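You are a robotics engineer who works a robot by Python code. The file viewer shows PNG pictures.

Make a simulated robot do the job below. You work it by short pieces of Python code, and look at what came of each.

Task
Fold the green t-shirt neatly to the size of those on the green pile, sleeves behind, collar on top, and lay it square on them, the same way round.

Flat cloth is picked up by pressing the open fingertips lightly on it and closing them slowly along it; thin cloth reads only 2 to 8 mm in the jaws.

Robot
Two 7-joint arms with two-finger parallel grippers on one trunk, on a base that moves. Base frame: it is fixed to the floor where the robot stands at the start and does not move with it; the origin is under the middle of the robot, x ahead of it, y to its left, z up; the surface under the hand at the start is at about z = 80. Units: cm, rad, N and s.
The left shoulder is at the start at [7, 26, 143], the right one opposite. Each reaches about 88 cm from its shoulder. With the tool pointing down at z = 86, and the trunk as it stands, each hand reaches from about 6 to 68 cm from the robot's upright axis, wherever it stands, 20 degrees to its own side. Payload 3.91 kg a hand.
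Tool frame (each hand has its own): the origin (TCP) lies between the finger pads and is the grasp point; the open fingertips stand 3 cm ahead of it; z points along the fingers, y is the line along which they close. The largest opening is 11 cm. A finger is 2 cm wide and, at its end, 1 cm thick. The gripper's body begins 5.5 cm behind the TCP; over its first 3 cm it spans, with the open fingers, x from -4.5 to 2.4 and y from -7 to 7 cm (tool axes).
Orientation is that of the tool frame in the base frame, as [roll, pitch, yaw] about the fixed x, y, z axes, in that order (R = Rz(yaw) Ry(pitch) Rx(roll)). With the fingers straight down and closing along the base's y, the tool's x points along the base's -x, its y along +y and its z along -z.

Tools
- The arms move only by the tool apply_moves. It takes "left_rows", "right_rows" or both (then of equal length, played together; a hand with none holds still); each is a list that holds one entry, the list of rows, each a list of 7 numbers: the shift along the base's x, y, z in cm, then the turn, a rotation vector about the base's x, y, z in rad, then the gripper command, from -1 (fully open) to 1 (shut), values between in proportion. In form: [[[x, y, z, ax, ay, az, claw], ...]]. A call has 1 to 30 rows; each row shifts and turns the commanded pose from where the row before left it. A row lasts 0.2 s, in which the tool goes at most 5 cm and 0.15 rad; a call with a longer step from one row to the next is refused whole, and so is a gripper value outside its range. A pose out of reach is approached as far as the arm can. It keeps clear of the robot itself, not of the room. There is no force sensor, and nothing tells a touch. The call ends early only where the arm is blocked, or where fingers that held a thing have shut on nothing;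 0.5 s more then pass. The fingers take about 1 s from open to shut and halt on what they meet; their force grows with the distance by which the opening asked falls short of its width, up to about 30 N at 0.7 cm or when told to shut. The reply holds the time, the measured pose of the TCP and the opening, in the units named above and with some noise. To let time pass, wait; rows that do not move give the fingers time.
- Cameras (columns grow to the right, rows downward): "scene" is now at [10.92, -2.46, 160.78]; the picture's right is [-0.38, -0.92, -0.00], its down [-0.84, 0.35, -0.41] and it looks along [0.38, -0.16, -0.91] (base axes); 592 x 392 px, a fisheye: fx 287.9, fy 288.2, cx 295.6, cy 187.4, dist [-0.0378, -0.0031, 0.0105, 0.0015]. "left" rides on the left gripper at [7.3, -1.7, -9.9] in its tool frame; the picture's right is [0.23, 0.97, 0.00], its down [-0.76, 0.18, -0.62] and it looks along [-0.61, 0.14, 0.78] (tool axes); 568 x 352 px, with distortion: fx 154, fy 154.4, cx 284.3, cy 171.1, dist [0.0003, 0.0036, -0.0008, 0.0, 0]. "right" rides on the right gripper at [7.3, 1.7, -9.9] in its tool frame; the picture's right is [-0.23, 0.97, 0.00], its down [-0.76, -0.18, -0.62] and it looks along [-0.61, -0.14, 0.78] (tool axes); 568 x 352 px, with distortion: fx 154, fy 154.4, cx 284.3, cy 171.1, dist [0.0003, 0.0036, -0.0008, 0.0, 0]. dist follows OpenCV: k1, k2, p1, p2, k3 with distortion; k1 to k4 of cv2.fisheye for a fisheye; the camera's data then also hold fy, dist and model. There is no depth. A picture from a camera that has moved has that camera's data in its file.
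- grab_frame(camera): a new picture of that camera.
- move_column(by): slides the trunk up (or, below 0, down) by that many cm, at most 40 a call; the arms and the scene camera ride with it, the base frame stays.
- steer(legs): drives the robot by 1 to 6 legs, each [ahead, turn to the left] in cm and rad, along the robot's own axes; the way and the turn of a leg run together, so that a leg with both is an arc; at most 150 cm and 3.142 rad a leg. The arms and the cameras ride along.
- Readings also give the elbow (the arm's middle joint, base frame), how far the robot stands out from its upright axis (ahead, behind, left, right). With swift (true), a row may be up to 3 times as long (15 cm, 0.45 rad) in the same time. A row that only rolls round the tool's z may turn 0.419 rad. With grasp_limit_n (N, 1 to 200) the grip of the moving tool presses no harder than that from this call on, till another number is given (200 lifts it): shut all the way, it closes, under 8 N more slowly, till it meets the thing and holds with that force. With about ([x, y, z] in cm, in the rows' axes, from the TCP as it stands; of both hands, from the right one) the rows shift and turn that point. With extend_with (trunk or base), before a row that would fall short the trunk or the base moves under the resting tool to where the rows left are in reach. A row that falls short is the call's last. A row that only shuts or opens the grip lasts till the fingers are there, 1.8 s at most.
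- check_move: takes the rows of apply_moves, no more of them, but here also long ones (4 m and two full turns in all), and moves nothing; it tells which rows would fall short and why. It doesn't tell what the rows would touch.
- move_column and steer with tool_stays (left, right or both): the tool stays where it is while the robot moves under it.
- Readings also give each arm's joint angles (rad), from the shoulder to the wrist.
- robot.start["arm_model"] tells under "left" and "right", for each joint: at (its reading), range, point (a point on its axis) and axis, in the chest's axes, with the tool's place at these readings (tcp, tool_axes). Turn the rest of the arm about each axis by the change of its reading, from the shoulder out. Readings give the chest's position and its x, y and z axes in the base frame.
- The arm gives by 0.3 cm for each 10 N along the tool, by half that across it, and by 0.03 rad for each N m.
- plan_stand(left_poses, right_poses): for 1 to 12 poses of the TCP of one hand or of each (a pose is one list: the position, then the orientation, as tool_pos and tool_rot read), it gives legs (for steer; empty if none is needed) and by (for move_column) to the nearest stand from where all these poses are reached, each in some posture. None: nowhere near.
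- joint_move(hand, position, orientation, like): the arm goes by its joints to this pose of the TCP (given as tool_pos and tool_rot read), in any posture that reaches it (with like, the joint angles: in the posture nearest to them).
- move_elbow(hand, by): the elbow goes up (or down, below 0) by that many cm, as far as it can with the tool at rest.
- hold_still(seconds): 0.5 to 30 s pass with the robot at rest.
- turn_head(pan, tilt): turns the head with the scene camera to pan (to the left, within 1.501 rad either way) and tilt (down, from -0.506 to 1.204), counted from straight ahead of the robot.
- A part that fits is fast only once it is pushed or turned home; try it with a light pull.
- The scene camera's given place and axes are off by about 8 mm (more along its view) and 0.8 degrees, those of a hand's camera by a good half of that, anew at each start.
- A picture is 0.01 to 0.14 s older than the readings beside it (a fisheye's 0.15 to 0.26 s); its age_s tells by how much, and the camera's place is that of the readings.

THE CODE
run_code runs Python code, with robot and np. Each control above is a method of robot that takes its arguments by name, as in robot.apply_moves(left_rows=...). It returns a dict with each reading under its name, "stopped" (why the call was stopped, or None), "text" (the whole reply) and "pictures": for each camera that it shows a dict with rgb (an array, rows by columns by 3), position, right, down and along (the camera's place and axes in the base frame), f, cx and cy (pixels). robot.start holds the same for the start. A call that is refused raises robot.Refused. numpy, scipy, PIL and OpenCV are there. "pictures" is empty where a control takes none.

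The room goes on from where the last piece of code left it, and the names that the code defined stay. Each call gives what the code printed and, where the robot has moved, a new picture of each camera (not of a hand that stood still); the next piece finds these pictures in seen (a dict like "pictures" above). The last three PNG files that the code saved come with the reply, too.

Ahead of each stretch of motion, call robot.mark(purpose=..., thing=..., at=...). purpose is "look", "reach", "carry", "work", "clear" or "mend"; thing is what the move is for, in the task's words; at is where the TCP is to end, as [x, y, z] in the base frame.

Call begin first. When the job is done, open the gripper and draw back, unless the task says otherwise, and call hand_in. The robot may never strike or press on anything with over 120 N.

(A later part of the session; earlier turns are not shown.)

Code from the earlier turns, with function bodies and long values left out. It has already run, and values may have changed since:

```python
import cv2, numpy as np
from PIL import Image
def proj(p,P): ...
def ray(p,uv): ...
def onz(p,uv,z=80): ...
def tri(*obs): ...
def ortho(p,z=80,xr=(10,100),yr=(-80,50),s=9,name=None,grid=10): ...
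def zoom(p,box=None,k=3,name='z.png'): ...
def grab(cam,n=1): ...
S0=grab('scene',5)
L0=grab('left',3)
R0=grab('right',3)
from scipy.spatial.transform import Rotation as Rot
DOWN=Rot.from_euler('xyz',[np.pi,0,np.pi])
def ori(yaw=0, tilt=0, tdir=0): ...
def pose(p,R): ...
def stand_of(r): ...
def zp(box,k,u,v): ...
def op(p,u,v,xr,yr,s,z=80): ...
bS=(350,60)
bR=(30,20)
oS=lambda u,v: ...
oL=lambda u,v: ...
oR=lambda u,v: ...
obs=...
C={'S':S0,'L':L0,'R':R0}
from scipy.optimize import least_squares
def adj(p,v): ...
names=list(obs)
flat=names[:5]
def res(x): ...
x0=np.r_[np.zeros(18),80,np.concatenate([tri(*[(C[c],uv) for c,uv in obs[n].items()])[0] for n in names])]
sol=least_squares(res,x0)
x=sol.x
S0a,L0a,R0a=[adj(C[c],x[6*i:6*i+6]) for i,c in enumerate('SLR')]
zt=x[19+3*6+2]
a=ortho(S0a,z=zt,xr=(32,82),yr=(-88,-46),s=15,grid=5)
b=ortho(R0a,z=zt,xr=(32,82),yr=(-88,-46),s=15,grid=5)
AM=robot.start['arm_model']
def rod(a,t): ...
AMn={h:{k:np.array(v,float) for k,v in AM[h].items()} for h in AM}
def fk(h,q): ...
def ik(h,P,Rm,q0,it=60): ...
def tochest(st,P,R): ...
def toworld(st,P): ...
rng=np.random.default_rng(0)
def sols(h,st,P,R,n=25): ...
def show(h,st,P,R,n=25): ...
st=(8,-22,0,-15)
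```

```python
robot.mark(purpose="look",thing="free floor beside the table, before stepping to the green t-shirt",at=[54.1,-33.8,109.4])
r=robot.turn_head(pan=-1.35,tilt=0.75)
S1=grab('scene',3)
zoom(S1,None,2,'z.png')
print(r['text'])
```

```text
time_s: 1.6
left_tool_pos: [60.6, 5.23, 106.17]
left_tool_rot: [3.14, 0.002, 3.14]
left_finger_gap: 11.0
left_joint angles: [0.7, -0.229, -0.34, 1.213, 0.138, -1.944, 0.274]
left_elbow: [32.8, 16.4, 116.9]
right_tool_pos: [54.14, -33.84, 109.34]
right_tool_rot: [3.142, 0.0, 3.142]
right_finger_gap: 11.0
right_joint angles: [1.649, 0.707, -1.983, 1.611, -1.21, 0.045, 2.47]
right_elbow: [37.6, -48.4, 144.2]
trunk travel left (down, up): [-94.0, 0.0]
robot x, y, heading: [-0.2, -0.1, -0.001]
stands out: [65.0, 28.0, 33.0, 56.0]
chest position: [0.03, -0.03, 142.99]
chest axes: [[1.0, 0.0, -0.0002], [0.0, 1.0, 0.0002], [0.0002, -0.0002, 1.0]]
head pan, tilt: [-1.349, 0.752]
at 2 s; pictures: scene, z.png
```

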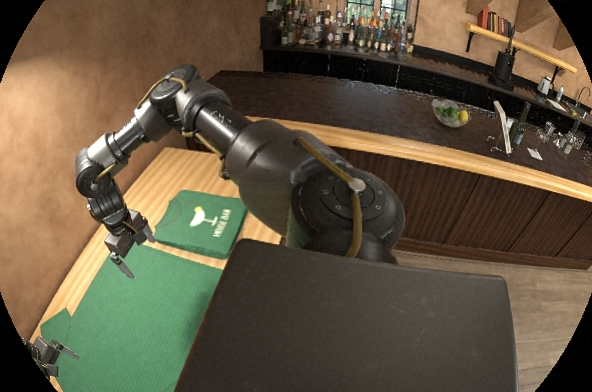

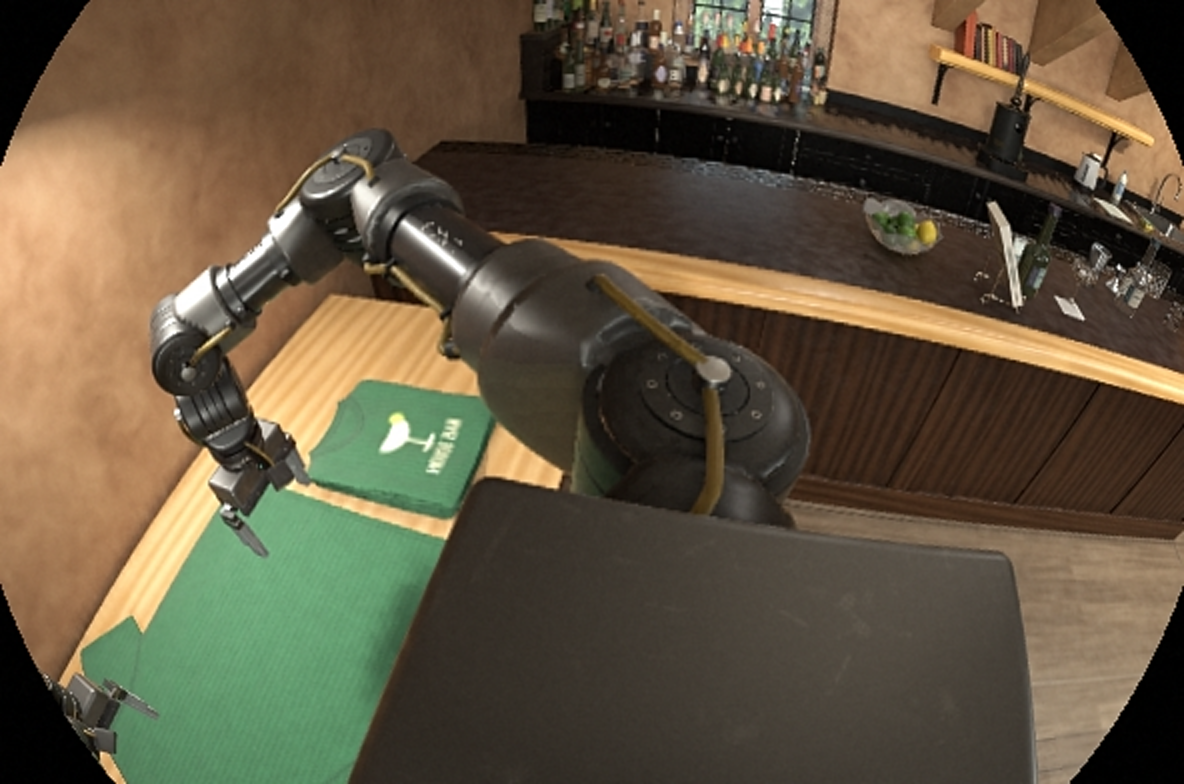

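```python
print('bar foot',onz(S1,[(420,254),(500,262),(580,268)],0))
for z in (100,110): print('bar rim',onz(S1,[(340,135),(450,160),(570,195)],z))
print('chest corner',[onz(S1,[(242,240),(503,277)],z) for z in (148,150,152)])
ortho(S1,z=83.3,xr=(32,82),yr=(-90,-44),s=15,grid=5,name='o.png')
def track(h,st,q,poses):
    out=[]
    for P,R in poses:
        Pc,Rc=tochest(st,P,R);q,e=ik(h,Pc,Rc,q);out.append((q,e))
    return out
def interp(a,b,n):
    (P0,R0_),(P1,R1_)=a,b;d=(R1_*R0_.inv()).as_rotvec()
    return [(np.array(P0,float)+(np.array(P1,float)-P0)*t,Rot.from_rotvec(d*t)*R0_) for t in np.linspace(0,1,n+1)[1:]]
st=(6,-16,-8,-13)
for h,way in [('left',[((33,1,90),0),((33,1,83),0),((52,1,101),0),((70.6,1,85),20)]),('right',[((44,-49,90),0),((44,-49,83),0),((52,-49,90),0),((59,-49,85),30)])]:
  for yw in (90,-90):
    q=np.array(robot.start[h+'_joint angles']);p,R,_,_=fk(h,q)
    cur=(toworld(st,p),Rot.from_euler('z',st[2],degrees=True)*Rot.from_matrix(R))
    print(h,yw)
    for P,t in way:
        nx=(np.array(P,float),ori(yw,t,180));o=track(h,st,q,interp(cur,nx,15));q=o[-1][0];cur=nx
        print('  ',P,q.round(2),round(max(e for _,e in o),2),toworld(st,fk(h,q)[2][3]).round(0))
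```

```text
bar foot [[ -57.53719942 -131.03691282    0.        ]
 [-131.43509045 -131.12674737    0.        ]
 [-242.69717395 -129.94043803    0.        ]]
bar rim [[  11.00317218 -110.57695441  100.        ]
 [ -36.7708179  -105.78643925  100.        ]
 [-109.99266588  -99.67721735  100.        ]]
bar rim [[ 10.37992509 -94.6612989  110.        ]
 [-29.91886704 -90.62035581 110.        ]
 [-91.68368984 -85.46704409 110.        ]]
chest corner [array([[ 13.19746478, -19.45622001, 148.        ],
       [ -6.40423302, -19.35045044, 148.        ]]), array([[ 12.42091358, -18.12419989, 150.        ],
       [ -4.71671159, -18.03172631, 150.        ]]), array([[ 11.64436238, -16.79217978, 152.        ],
       [ -3.02919015, -16.71300218, 152.        ]])]
left 90
   (33, 1, 90) [-0.42 -0.37  0.2   2.48 -0.56 -1.98  1.88] 6.23 [ 3. -3. 96.]
   (33, 1, 83) [-0.4  -0.35  0.23  2.33 -0.66 -1.93  1.99] 3.14 [ 4. -2. 96.]
   (52, 1, 101) [ 0.12 -0.37  0.37  2.23 -0.6  -1.98  1.83] 12.91 [22. -5. 95.]
   (70.6, 1, 85) [ 0.84 -0.01  0.05  0.7  -0.   -1.88  1.69] 12.54 [ 46.   5. 107.]
left -90
   (33, 1, 90) [-0.42 -0.37  0.2   2.48 -0.56 -1.98 -1.27] 6.22 [ 3. -3. 96.]
   (33, 1, 83) [-0.4  -0.35  0.23  2.33 -0.66 -1.93 -1.15] 3.14 [ 4. -2. 96.]
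   (52, 1, 101) [ 0.12 -0.37  0.37  2.23 -0.6  -1.98 -1.32] 12.91 [22. -5. 95.]
   (70.6, 1, 85) [ 0.84 -0.    0.05  0.7  -0.   -1.88 -1.45] 12.54 [ 46.   5. 107.]
right 90
   (44, -49, 90) [ 1.59  0.66 -2.16  2.03 -1.03 -0.23  1.17] 0.03 [ 38. -68. 129.]
   (44, -49, 83) [ 1.43  0.62 -2.19  1.88 -0.92 -0.3   1.05] 0.01 [ 38. -67. 124.]
   (52, -49, 90) [ 1.59  0.55 -2.13  1.73 -1.02 -0.07  1.02] 0.01 [ 40. -65. 129.]
   (59, -49, 85) [ 1.3  -0.06 -2.54  0.34 -1.44  0.99  0.25] 3.66 [ 45. -44. 117.]
right -90
   (44, -49, 90) [ 0.1   0.29 -0.04  1.81 -1.44 -1.3   2.97] 15.48 [ 15. -54.  94.]
   (44, -49, 83) [ 0.16  0.29 -0.09  1.62 -1.44 -1.29  2.97] 15.15 [ 17. -54.  95.]
   (52, -49, 90) [ 0.58  0.2  -0.16  1.15 -1.44 -1.37  2.97] 13.22 [ 31. -53. 101.]
   (59, -49, 85) [ 1.07  0.06  0.1   0.11 -0.96 -1.78  2.34] 22.84 [ 43. -50. 115.]
at 2 s; pictures: o.png
```

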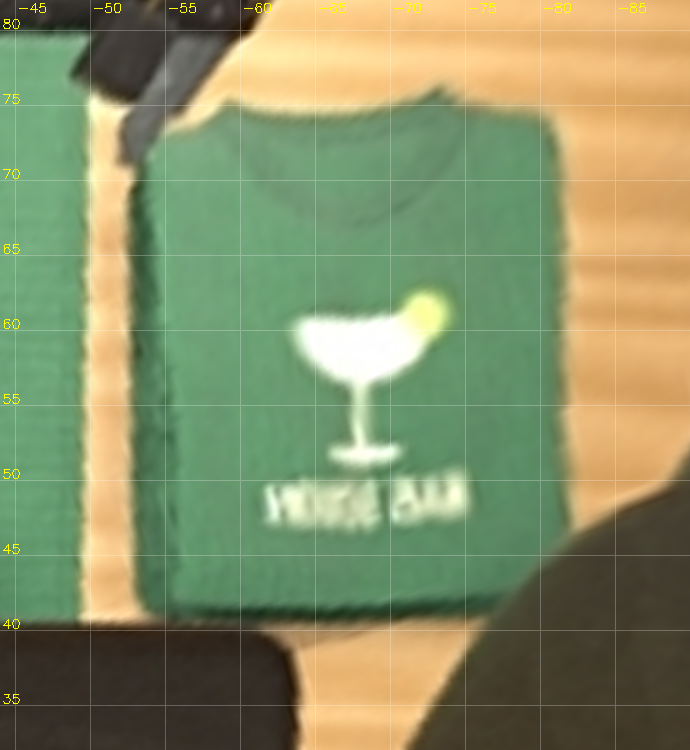

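```python
def run_model(h,st,q0,way,pr=True):
    P,R=way[0];Pc,Rc=tochest(st,P,R);q,e=ik(h,Pc,Rc,q0);cur=(np.array(P,float),R);mx=e
    if pr:print(h,st,'\n  ',P,q.round(2),round(e,2),toworld(st,fk(h,q)[2][3]).round(0))
    for P,R in way[1:]:
        nx=(np.array(P,float),R);o=track(h,st,q,interp(cur,nx,12));q=o[-1][0];cur=nx;e=max(e for _,e in o);mx=max(mx,e)
        if pr:print('  ',P,q.round(2),round(e,2),toworld(st,fk(h,q)[2][3]).round(0))
    return q,mx
for st in [(6,-16,-8,-13),(7,-17,0,-13),(8,-18,0,-15),(6,-18,0,-17)]:
    run_model('left',st,[1.5,0.6,-2.2,2.3,-1,-0.6,1.9],[((33,1,90),ori(-90)),((33,1,83),ori(-90)),((43,1,93),ori(-90)),((52,1,101),ori(-90)),((71,1,85),ori(-90,15,180))])
    run_model('right',st,[1.59,0.66,-2.16,2.03,-1.03,-0.23,1.17],[((44,-49,90),ori(90)),((44,-49,83),ori(90)),((52,-49,90),ori(90)),((60,-49,85),ori(90,25,180))])
```

```text
left (6, -16, -8, -13) 
   (33, 1, 90) [ 1.58  0.14 -2.54  2.48 -0.83 -0.68  2.19] 1.35 [ 54.   7. 128.]
   (33, 1, 83) [ 1.39  0.21 -2.54  2.33 -0.84 -0.77  2.04] 0.95 [ 53.  10. 121.]
   (43, 1, 93) [ 1.77  0.37 -2.44  2.35 -0.83 -0.37  1.89] 0.03 [ 54.  16. 135.]
   (52, 1, 101) [ 2.01  0.45 -2.39  2.17 -0.86  0.01  1.7 ] 0.02 [ 51.  19. 143.]
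   (71, 1, 85) [ 1.36  0.03 -2.54  0.43 -1.04  0.9   0.78] 0.34 [ 53.   3. 120.]
right (6, -16, -8, -13) 
   (44, -49, 90) [ 1.59  0.66 -2.16  2.03 -1.03 -0.23  1.17] 0.0 [ 38. -68. 129.]
   (44, -49, 83) [ 1.43  0.62 -2.19  1.88 -0.92 -0.3   1.05] 0.01 [ 38. -67. 124.]
   (52, -49, 90) [ 1.59  0.55 -2.13  1.73 -1.02 -0.07  1.02] 0.02 [ 40. -65. 129.]
   (60, -49, 85) [ 1.33 -0.04 -2.54  0.4  -1.31  0.91  0.36] 1.58 [ 45. -45. 118.]
left (7, -17, 0, -13) 
   (33, 1, 90) [ 1.53  0.16 -2.34  2.48 -1.06 -0.62  2.18] 0.05 [ 52.  13. 126.]
   (33, 1, 83) [ 1.35  0.23 -2.37  2.28 -1.   -0.7   1.94] 0.02 [ 50.  15. 120.]
   (43, 1, 93) [ 1.68  0.34 -2.23  2.27 -1.   -0.3   1.81] 0.03 [ 50.  19. 132.]
   (52, 1, 101) [ 1.89  0.39 -2.16  2.07 -1.03  0.05  1.61] 0.02 [ 49.  21. 140.]
   (71, 1, 85) [ 1.43 -0.05 -2.54  0.62 -0.88  0.85  0.96] 3.55 [ 51.   5. 122.]
right (7, -17, 0, -13) 
   (44, -49, 90) [ 1.58  0.83 -2.21  2.19 -1.03 -0.34  1.27] 0.01 [ 41. -69. 129.]
   (44, -49, 83) [ 1.41  0.79 -2.22  2.02 -0.9  -0.41  1.13] 0.01 [ 42. -68. 124.]
   (52, -49, 90) [ 1.6   0.75 -2.16  1.92 -1.02 -0.16  1.12] 0.02 [ 43. -67. 129.]
   (60, -49, 85) [ 1.44  0.28 -2.36  0.89 -1.18  0.66  0.63] 0.03 [ 50. -51. 123.]
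left (8, -18, 0, -15) 
   (33, 1, 90) [ 1.67  0.06 -2.54  2.48 -0.77 -0.59  2.1 ] 1.9 [ 53.   9. 129.]
   (33, 1, 83) [ 1.46  0.13 -2.54  2.37 -0.84 -0.73  2.01] 1.54 [ 52.  11. 121.]
   (43, 1, 93) [ 1.84  0.27 -2.41  2.35 -0.82 -0.29  1.85] 0.03 [ 51.  16. 136.]
   (52, 1, 101) [ 2.05  0.34 -2.35  2.14 -0.84  0.09  1.65] 0.02 [ 48.  19. 143.]
   (71, 1, 85) [ 1.4  -0.09 -2.54  0.45 -1.07  0.88  0.74] 1.08 [ 52.   3. 119.]
right (8, -18, 0, -15) 
   (44, -49, 90) [ 1.63  0.81 -2.2   2.27 -1.08 -0.33  1.36] 0.01 [ 43. -70. 128.]
   (44, -49, 83) [ 1.45  0.78 -2.22  2.11 -0.95 -0.43  1.22] 0.01 [ 43. -69. 123.]
   (52, -49, 90) [ 1.64  0.75 -2.15  2.   -1.06 -0.16  1.19] 0.02 [ 45. -68. 128.]
   (60, -49, 85) [ 1.49  0.33 -2.3   1.05 -1.2   0.59  0.7 ] 0.01 [ 51. -54. 123.]
left (6, -18, 0, -17) 
   (33, 1, 90) [ 1.78  0.09 -2.54  2.48 -0.72 -0.5   2.04] 1.76 [ 51.  10. 131.]
   (33, 1, 83) [ 1.56  0.14 -2.54  2.38 -0.8  -0.65  1.98] 1.44 [ 51.  11. 123.]
   (43, 1, 93) [ 1.92  0.28 -2.42  2.32 -0.78 -0.2   1.81] 0.03 [ 49.  16. 136.]
   (52, 1, 101) [ 2.11  0.32 -2.38  2.08 -0.81  0.18  1.61] 0.02 [ 45.  18. 143.]
   (71, 1, 85) [ 1.5  -0.04 -2.54  0.64 -0.93  0.88  0.91] 3.32 [ 50.   5. 121.]
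right (6, -18, 0, -17) 
   (44, -49, 90) [ 1.68  0.81 -2.17  2.24 -1.1  -0.25  1.35] 0.01 [ 41. -70. 127.]
   (44, -49, 83) [ 1.51  0.77 -2.2   2.1  -0.99 -0.36  1.23] 0.01 [ 42. -69. 122.]
   (52, -49, 90) [ 1.69  0.73 -2.14  1.96 -1.08 -0.1   1.17] 0.02 [ 43. -67. 128.]
   (60, -49, 85) [ 1.52  0.28 -2.35  0.95 -1.23  0.68  0.64] 0.03 [ 50. -52. 122.]
at 2 s; pictures: none, as the robot has not moved
```

```python
last=r
def cw(w): return float(np.clip(1-2*w/11,-1,1))
def cur(h): return np.array(last[h+'_tool_pos'],float),Rot.from_euler('xyz',last[h+'_tool_rot'])
CMD={}
def sync():
    for h in('left','right'):
        P,R=cur(h);CMD[h]=(P,R,CMD[h][2] if h in CMD else 11.0)
def brief(r):
    print('stopped',r['stopped'],'t',r['time_s'],'base',r['robot x, y, heading'],'chest z',r['chest position'][2])
    for h in('left','right'): print(' ',h,r[h+'_tool_pos'],r[h+'_tool_rot'],'gap',r[h+'_finger_gap'],'q',r[h+'_joint angles'],'elb',r[h+'_elbow'])
def rows_of(h,ps):
    P,R,w=CMD[h];rows=[]
    for P1,R1,w1 in ps:
        rows.append([float(v) for v in np.r_[np.array(P1,float)-P,(R1*R.inv()).as_rotvec()]]+[cw(w1)]);P,R=np.array(P1,float),R1
    return rows
def line(a,b,n,ease=True):
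    d=(b[1]*a[1].inv()).as_rotvec();out=[]
    for t in np.linspace(0,1,n+1)[1:]:
        s=0.5*t+0.5*t*t*(3-2*t) if ease else t
        out.append((np.array(a[0],float)*(1-s)+np.array(b[0],float)*s,Rot.from_rotvec(d*s)*a[1],a[2]*(1-s)+b[2]*s))
    return out
def play(left=None,right=None,check=False,**kw):
    global last
    a={}
    if left is not None:a['left_rows']=[rows_of('left',left)]
    if right is not None:a['right_rows']=[rows_of('right',right)]
    if check:
        t=robot.check_move(**a)['text'];print(t);return t
    last=robot.apply_moves(**a,**kw)
    for h,ps in(('left',left),('right',right)):
        if ps is not None: CMD[h]=(np.array(ps[-1][0],float),ps[-1][1],ps[-1][2])
    brief(last)
    if last['stopped']: print(last['text'])
    return last
def stand():
    b=last['robot x, y, heading'];return (b[0],b[1],np.degrees(b[2]),last['chest position'][2]-143)
robot.mark(purpose="reach",thing="near sleeve and near hem corner of the green t-shirt",at=[33,1,92])
last=robot.turn_head(pan=0.0,tilt=1.15)
last=robot.steer(legs=[[0,-1.23],[18,0],[0,1.23]]);brief(last)
last=robot.move_column(by=-12);brief(last);sync()
```

```text
stopped None t 11.4 base [5.51, -16.66, -0.029] chest z 142.99
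  left [66.14, -13.47, 106.23] [3.14, 0.002, 3.107] gap 11.0 q [0.7, -0.229, -0.34, 1.213, 0.136, -1.944, 0.274] elb [38.8, -1.3, 116.9]
  right [58.42, -52.28, 109.3] [3.14, 0.0, 3.108] gap 11.0 q [1.648, 0.707, -1.979, 1.609, -1.211, 0.045, 2.47] elb [41.4, -66.3, 144.1]
stopped None t 13.4 base [5.51, -16.66, -0.029] chest z 131.07
  left [66.14, -13.45, 94.28] [3.14, 0.002, 3.107] gap 11.0 q [0.7, -0.23, -0.34, 1.211, 0.138, -1.943, 0.274] elb [38.8, -1.3, 105.0]
  right [58.37, -52.24, 97.41] [3.142, 0.0, 3.108] gap 11.0 q [1.646, 0.709, -1.977, 1.609, -1.211, 0.044, 2.47] elb [41.4, -66.3, 132.2]
at 13 s; pictures: scene, right, left
```

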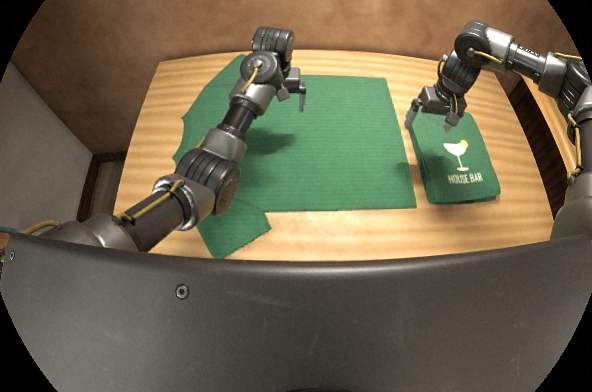

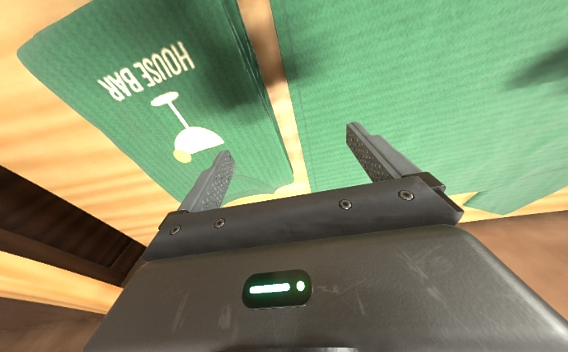

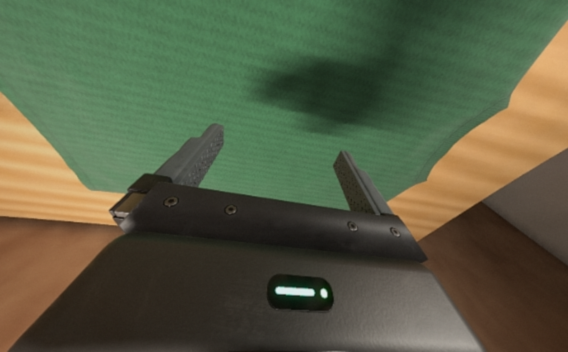

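```python
S2=grab('scene',3);R2=grab('right',3)
ortho(S2,z=80.2,xr=(20,110),yr=(-90,40),s=9,name='o.png')
robot.mark(purpose="reach",thing="near sleeve and near hem corner of the green t-shirt",at=[33,1,91])
Rl=ori(-90);Rr=ori(90)
try:
    last=robot.joint_move(hand='left',position=[33.2,1.2,91],orientation=[float(v) for v in Rl.as_euler('xyz')],like=[1.5,0.3,-2.2,2.4,-1.1,-0.6,2.1]);brief(last);sync()
    ps=line(CMD['right'],((44,-49.3,90),Rr,4.5),14)
    play(right=ps)
except robot.Refused as e: print('refused',e)
```

```text
stopped None t 17.0 base [5.51, -16.66, -0.029] chest z 130.97
  left [33.18, 1.26, 91.02] [-3.14, 0.002, 1.571] gap 11.0 q [1.485, 0.271, -2.241, 2.471, -1.161, -0.581, 2.138] elb [50.3, 15.6, 125.9]
  right [58.4, -52.22, 97.34] [3.142, 0.0, 3.108] gap 11.0 q [1.648, 0.709, -1.977, 1.611, -1.211, 0.045, 2.47] elb [41.4, -66.3, 132.1]
stopped None t 20.2 base [5.51, -16.66, -0.029] chest z 130.99
  left [33.21, 1.19, 91.0] [-3.142, 0.002, 1.571] gap 11.0 q [1.485, 0.269, -2.239, 2.47, -1.161, -0.583, 2.138] elb [50.3, 15.6, 125.9]
  right [44.0, -49.27, 89.98] [3.142, -0.002, -1.571] gap 4.5 q [1.553, 0.784, -2.171, 2.089, -1.031, -0.3, 1.192] elb [39.3, -68.7, 128.8]
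at 20 s; pictures: scene, right, left, o.png
```

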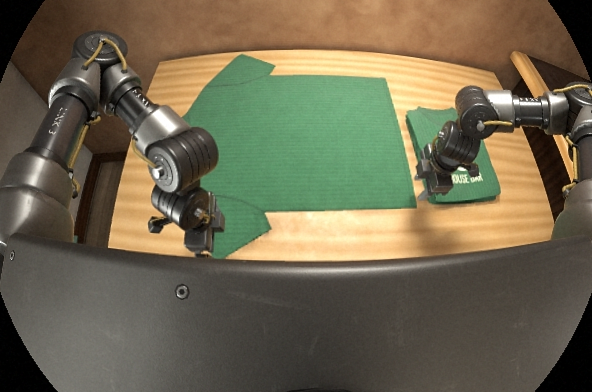

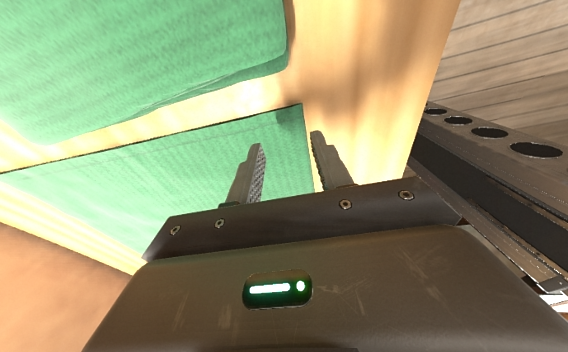

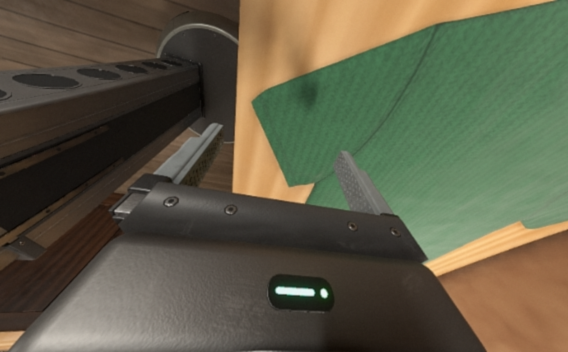

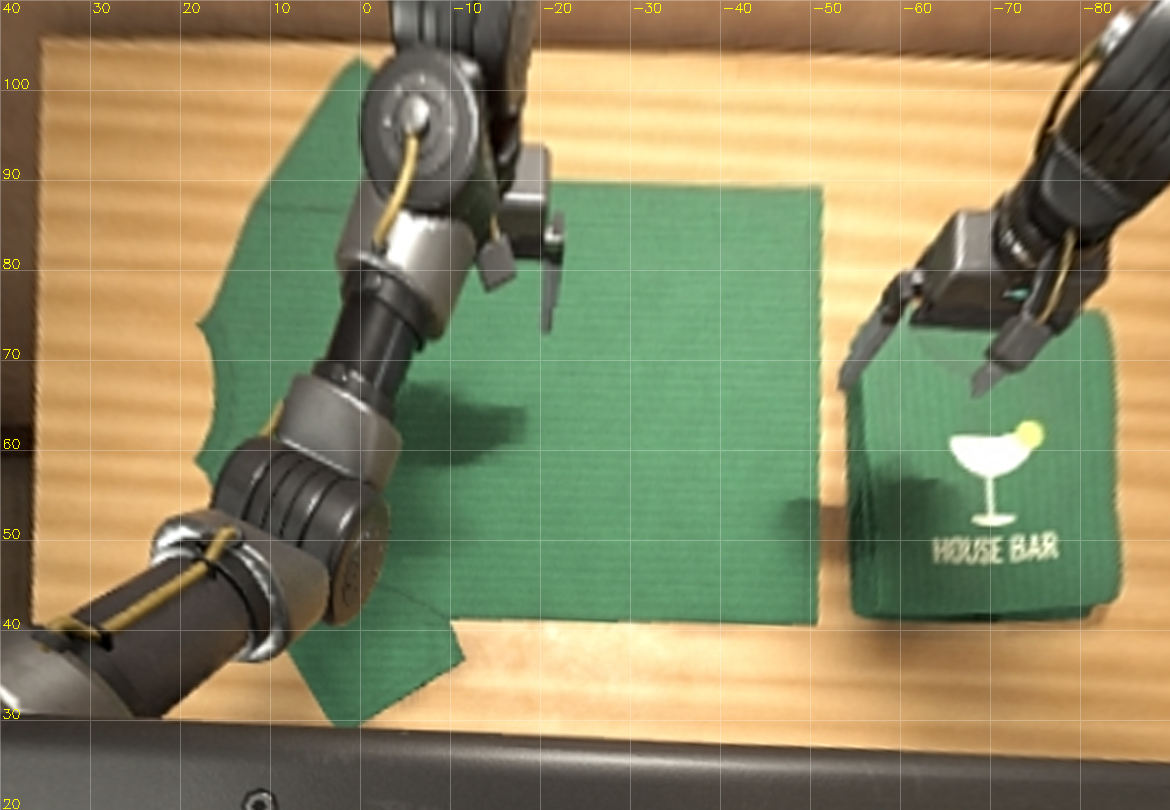

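```python
L3=grab('left',3);R3=grab('right',3);S3=grab('scene',3)
print('hem near',tri((R0,zp(bR,5,768,106)),(R3,(302.5,102.8))))
a=ortho(L3,z=80.2,xr=(20,55),yr=(-18,17),s=18,grid=5);b=ortho(R3,z=80.2,xr=(25,60),yr=(-65,-30),s=18,grid=5)
Image.fromarray(np.hstack([a,b])).save('o.png')
zoom(L3,(0,0,400,240),3,'z.png');zoom(R3,(200,60,400,220),6,'z2.png')
```

```text
hem near (array([ 41.44, -51.  ,  79.92]), [0.05, 0.05])
at 20 s; pictures: o.png, z.png, z2.png
```

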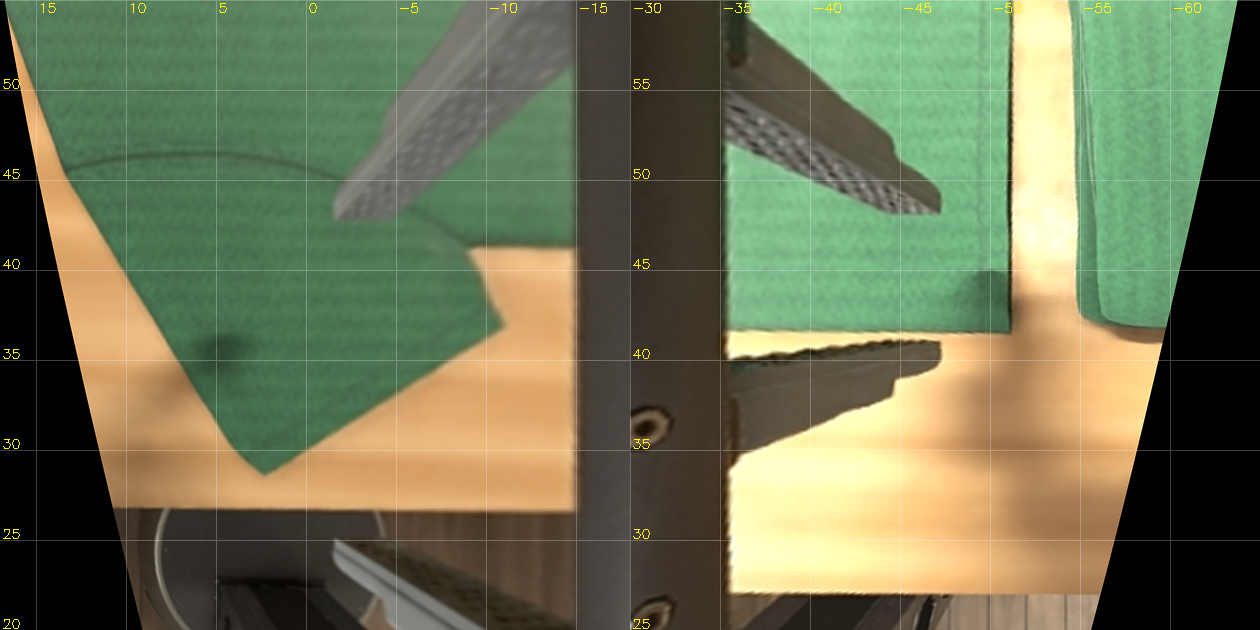

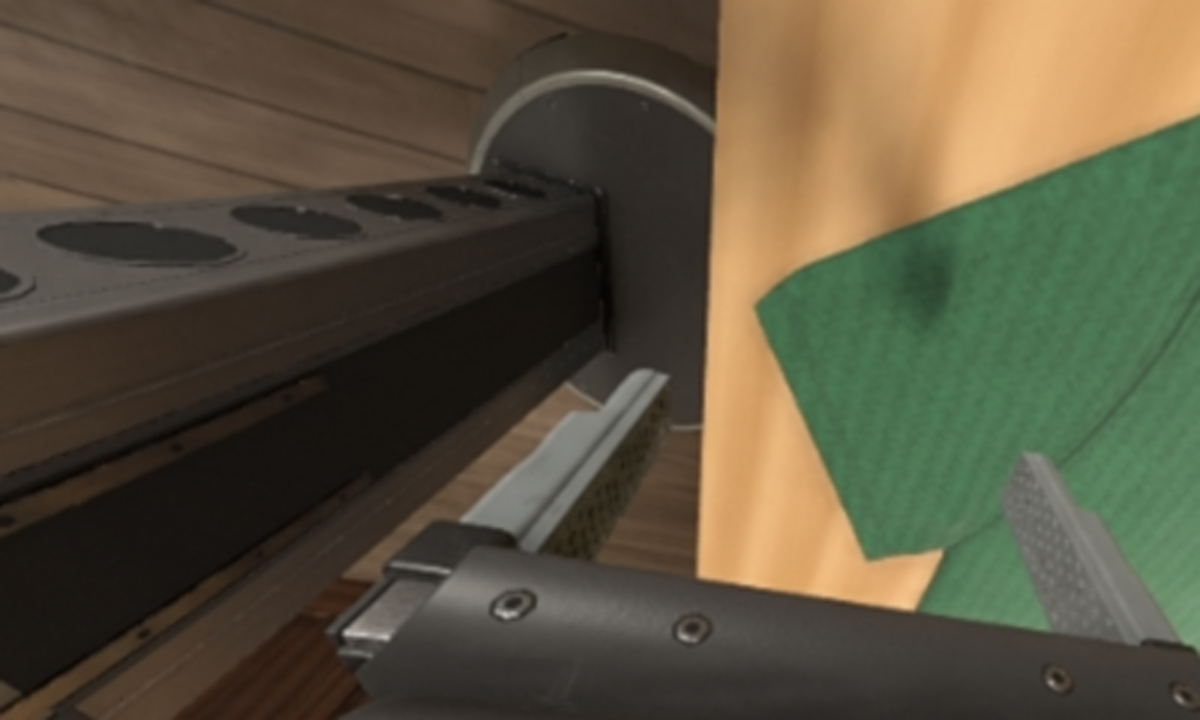

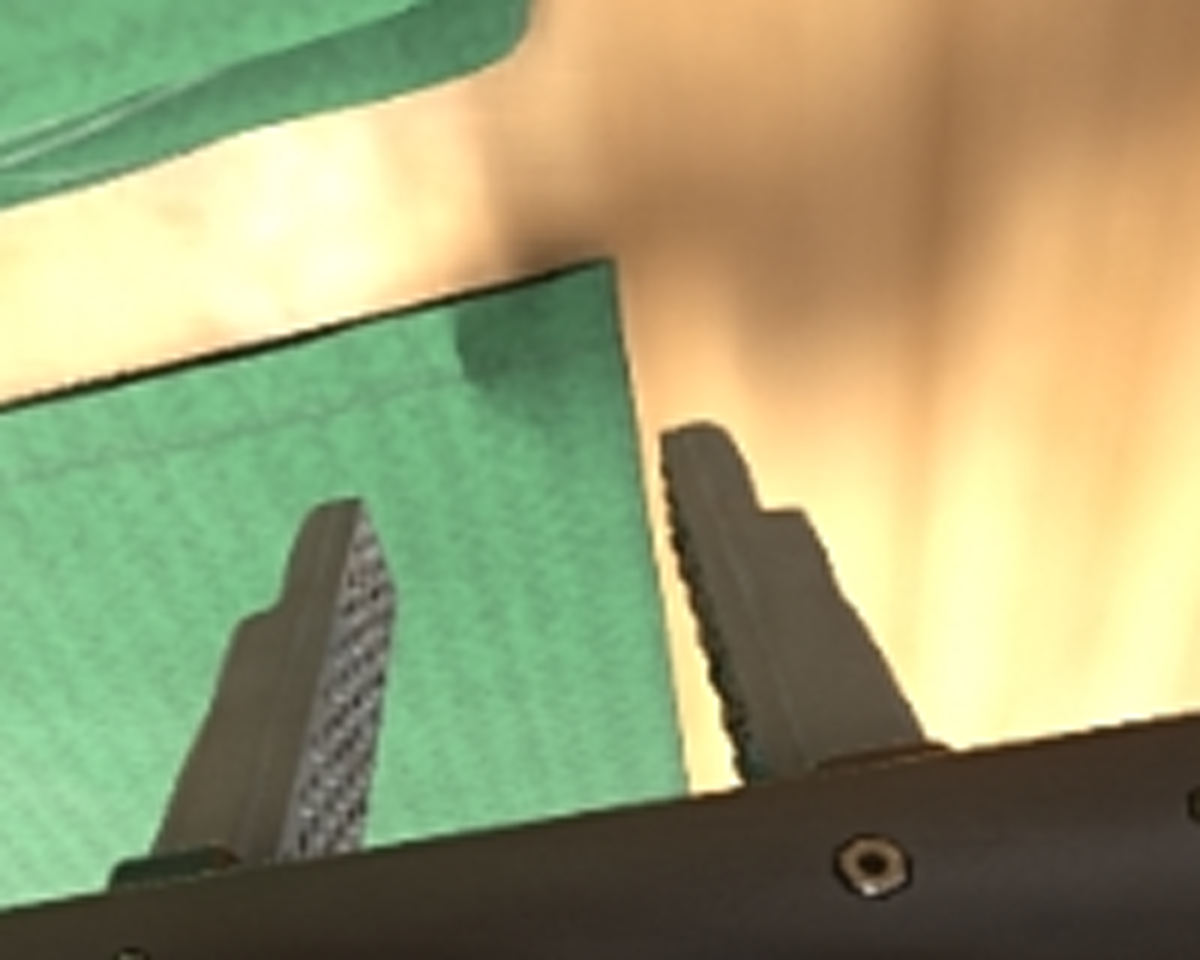

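```python
robot.mark(purpose="reach",thing="near sleeve tip and near hem corner of the green t-shirt",at=[33,1.9,83])
def path(h,wps,ns,ease=True):
    a=CMD[h];out=[]
    for b,n in zip(wps,ns):
        b=(np.array(b[0],float),b[1],b[2]);out+=line(a,b,n,ease);a=b
    return out
play(left=path('left',[((33,1.9,84.2),Rl,4.0),((33,1.9,83.1),Rl,4.0)],[7,3]),right=path('right',[((44.5,-49.6,84.2),Rr,4.0),((44.5,-49.6,83.1),Rr,4.0)],[7,3]))
L4=grab('left',3);R4=grab('right',3)
def two(L,R,name='z.png',k=4,bl=(190,60,380,220),br=(190,60,380,220)):
    f=lambda p,b:cv2.resize(np.ascontiguousarray(p['rgb'][b[1]:b[3],b[0]:b[2]]),None,fx=k,fy=k,interpolation=cv2.INTER_CUBIC)
    Image.fromarray(np.hstack([f(L,bl),f(R,br)])).save(name)
two(L4,R4)
```

```text
stopped None t 23.0 base [5.51, -16.66, -0.029] chest z 131.0
  left [32.98, 1.84, 83.24] [3.136, 0.003, 1.571] gap 3.94 q [1.232, 0.389, -2.183, 2.25, -1.152, -0.707, 1.84] elb [47.0, 20.0, 117.3]
  right [44.44, -49.56, 83.24] [-3.136, -0.003, -1.573] gap 4.0 q [1.363, 0.763, -2.129, 1.911, -0.941, -0.368, 1.044] elb [39.0, -68.0, 123.4]
at 23 s; pictures: scene, right, left, z.png
```

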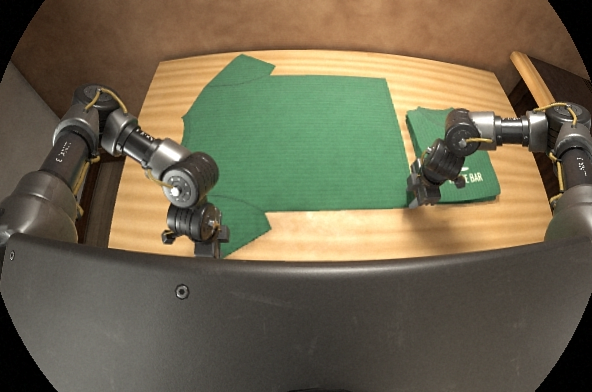

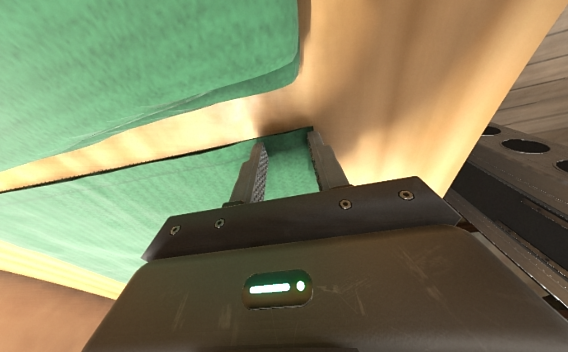

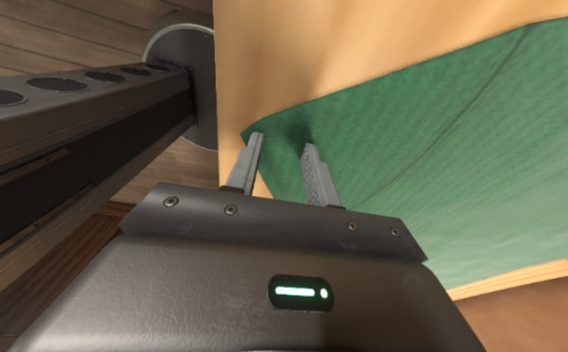

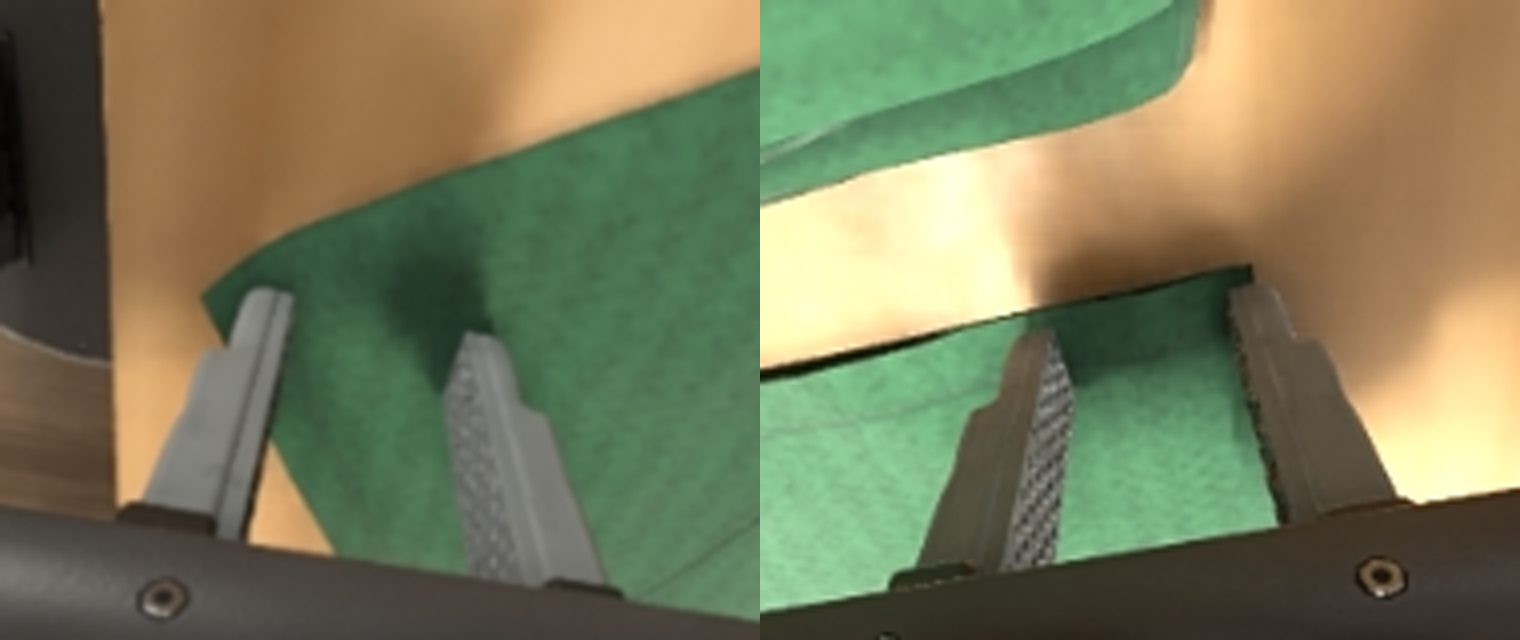

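```python
robot.mark(purpose="reach",thing="pinch the near sleeve tip and hem corner of the green t-shirt",at=[34.7,1.9,83])
def pinch(h,z,shift,n=10):
    P,R,w=CMD[h];P0=np.array([P[0],P[1],z])
    out=[(P0,R,w)]+line((P0,R,w),(P0+shift,R,0.0),n,False)
    return out+[out[-1]]*2
play(left=pinch('left',82.95,[1.8,0,0]),right=pinch('right',82.95,[1.8,0,0]))
L5=grab('left',3);R5=grab('right',3);two(L5,R5)
```

```text
stopped None t 25.7 base [5.51, -16.66, -0.029] chest z 131.0
  left [34.6, 1.81, 83.22] [-3.138, 0.0, 1.567] gap 0.43 q [1.248, 0.412, -2.157, 2.204, -1.133, -0.649, 1.763] elb [47.0, 20.8, 118.0]
  right [46.14, -49.54, 83.24] [3.14, -0.005, -1.569] gap 0.41 q [1.368, 0.738, -2.114, 1.848, -0.949, -0.318, 1.014] elb [39.6, -67.3, 123.5]
at 26 s; pictures: scene, right, left, z.png
```

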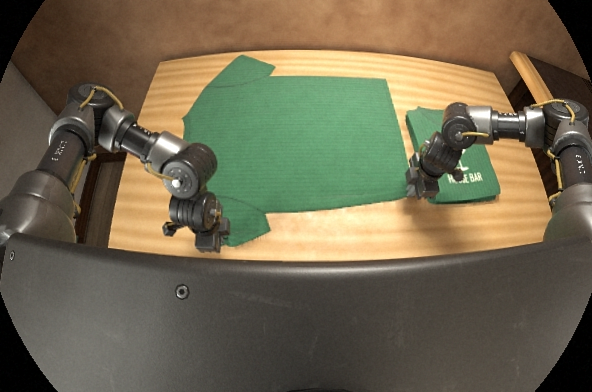

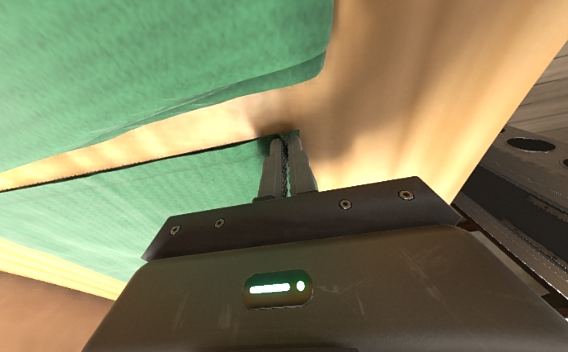

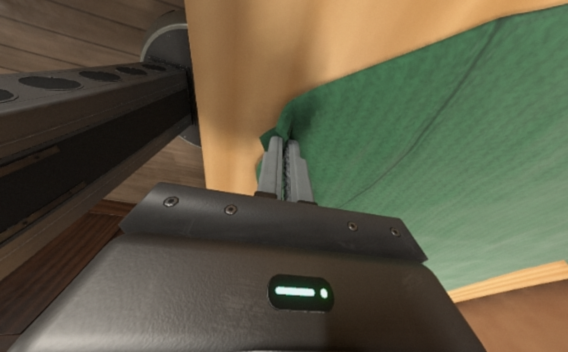

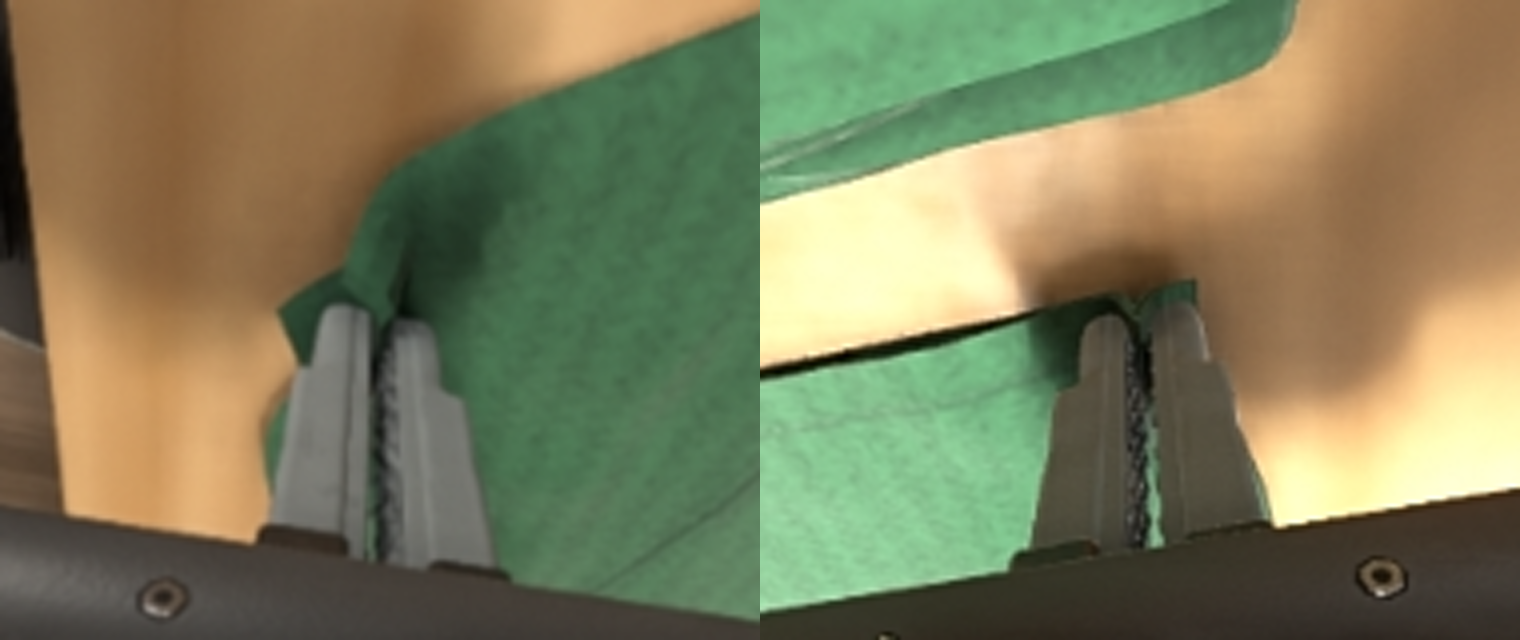

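```python
robot.mark(purpose="work",thing="fold the near side and sleeve of the green t-shirt onto its back",at=[69.5,1.9,85])
Z0=83.2
def arc(x0,xf,y,R,th0,th1,n,tilt_end=0,tdir=180,zend=0,k=0.2,top=0.94):
    # th 0 = flat at the start, 180 = folded over
    r=xf-x0;out=[]
    for th in np.linspace(th0,th1,n+1)[1:]:
        t=np.radians(th);rr=1-k*np.sin(2*t)**2
        u=max(0,(th-90)/90)
        out.append((np.array([xf-r*rr*np.cos(t),y,Z0+abs(r)*rr*top*np.sin(t)+zend*u*u]),ori(0,tilt_end*u,tdir)*DOWN.inv()*R,0.0))
    return out
play(left=arc(34.8,52.4,1.9,Rl,0,90,14),right=arc(46.3,52.4,-49.6,Rr,0,90,14))
S6=grab('scene',3);zoom(S6,(120,30,480,280),3,'z.png')
```

```text
stopped None t 29.0 base [5.51, -16.66, -0.029] chest z 130.98
  left [52.37, 1.81, 99.73] [3.136, 0.0, 1.569] gap 0.41 q [1.712, 0.492, -1.974, 2.002, -1.215, -0.028, 1.511] elb [48.3, 23.4, 134.7]
  right [52.46, -49.56, 88.97] [3.138, -0.003, -1.569] gap 0.41 q [1.511, 0.698, -2.075, 1.758, -1.047, -0.14, 0.998] elb [41.4, -66.1, 127.7]
at 30 s; pictures: scene, right, left, z.png
```

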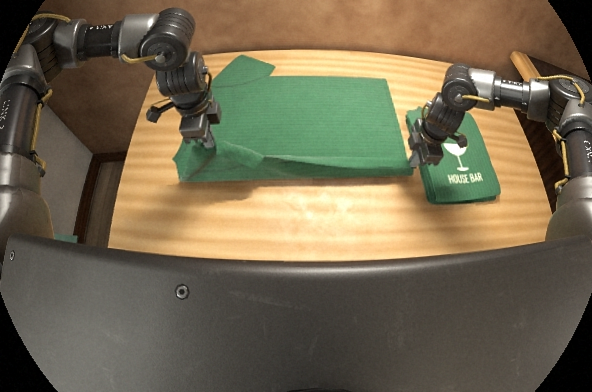

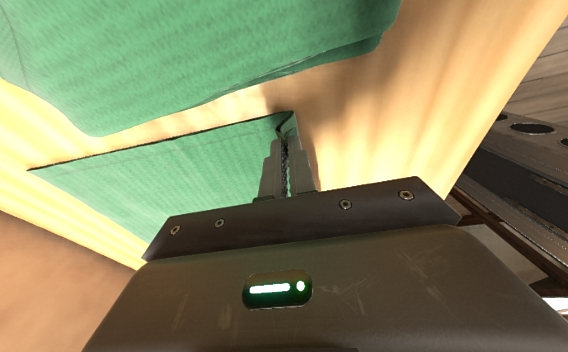

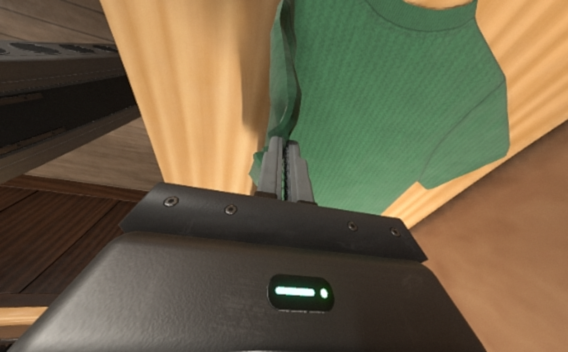

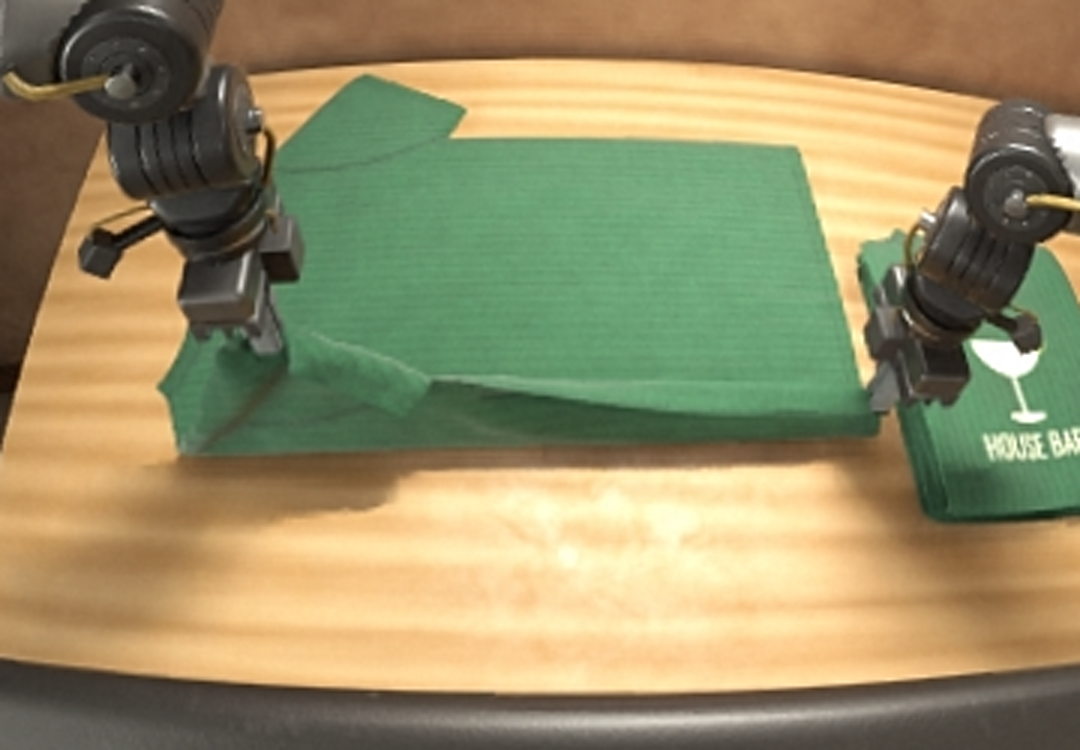

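```python
def tipc(T,R,w=0.0): return (np.array(T,float)-3*R.as_matrix()[:,2],R,w)
def arct(x0,xf,y,R,th0,th1,n,tilt_end=0,tdir=180,zend=0,k=0.15,top=0.94):
    r=xf-x0;out=[]
    for th in np.linspace(th0,th1,n+1)[1:]:
        t=np.radians(th);rr=1-k*np.sin(2*t)**2
        u=max(0,(th-90)/90)
        out.append(tipc([xf-r*rr*np.cos(t),y,Z0-3+abs(r)*rr*top*np.sin(t)+zend*u*u],ori(0,tilt_end*u,tdir)*DOWN.inv()*R))
    return out
pl=arct(34.8,52.2,1.9,Rl,90,180,14,10,180,1.5);pr=arct(46.3,52.2,-49.6,Rr,90,180,14,25,180,1.5)
t=play(left=pl,right=pr,check=True)
```

```text
left hand would fall short: row 14 (row 14: joint 3 at its end (1 is at the shoulder); short by 0.9 cm and 0.017 rad; another posture of the arm reaches the last pose; with extend_with the robot looks for a place from which the rows are in reach)
at 30 s; pictures: scene
```

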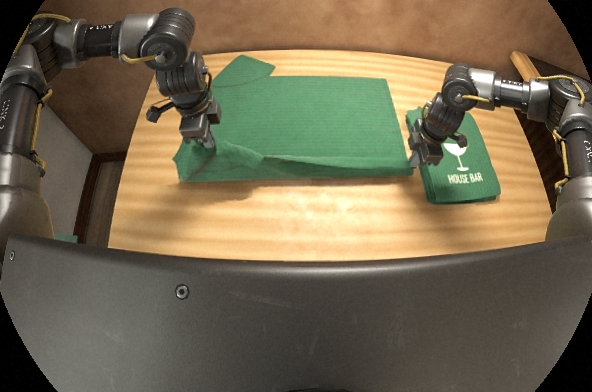

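```python
pl=arct(34.8,52.2,1.9,Rl,90,180,14,0,180,1.5);pr=arct(46.3,52.2,-49.6,Rr,90,180,14,22,180,1.5)
t=play(left=pl,right=pr,check=True)
if 'short' not in t or 'no row' in t.lower():
    play(left=pl,right=pr)
    S7=grab('scene',3);L7=grab('left',2);R7=grab('right',2)
    ortho(S7,z=80.3,xr=(35,110),yr=(-60,25),s=12,name='o.png',grid=5);two(L7,R7,k=3,bl=(150,0,400,220),br=(150,0,400,220))
```

```text
every row is in reach
stopped None t 33.4 base [5.52, -16.66, -0.029] chest z 130.98
  left [69.61, 1.8, 84.66] [3.138, 0.0, 1.569] gap 0.41 q [1.389, 0.141, -2.138, 0.806, -1.0, 0.251, 0.824] elb [50.3, 10.7, 122.5]
  right [59.23, -49.58, 84.45] [2.759, 0.002, -1.573] gap 0.4 q [1.374, 0.23, -2.297, 0.738, -1.218, 0.611, 0.52] elb [47.6, -50.5, 121.6]
at 34 s; pictures: scene, right, left, o.png, z.png
```

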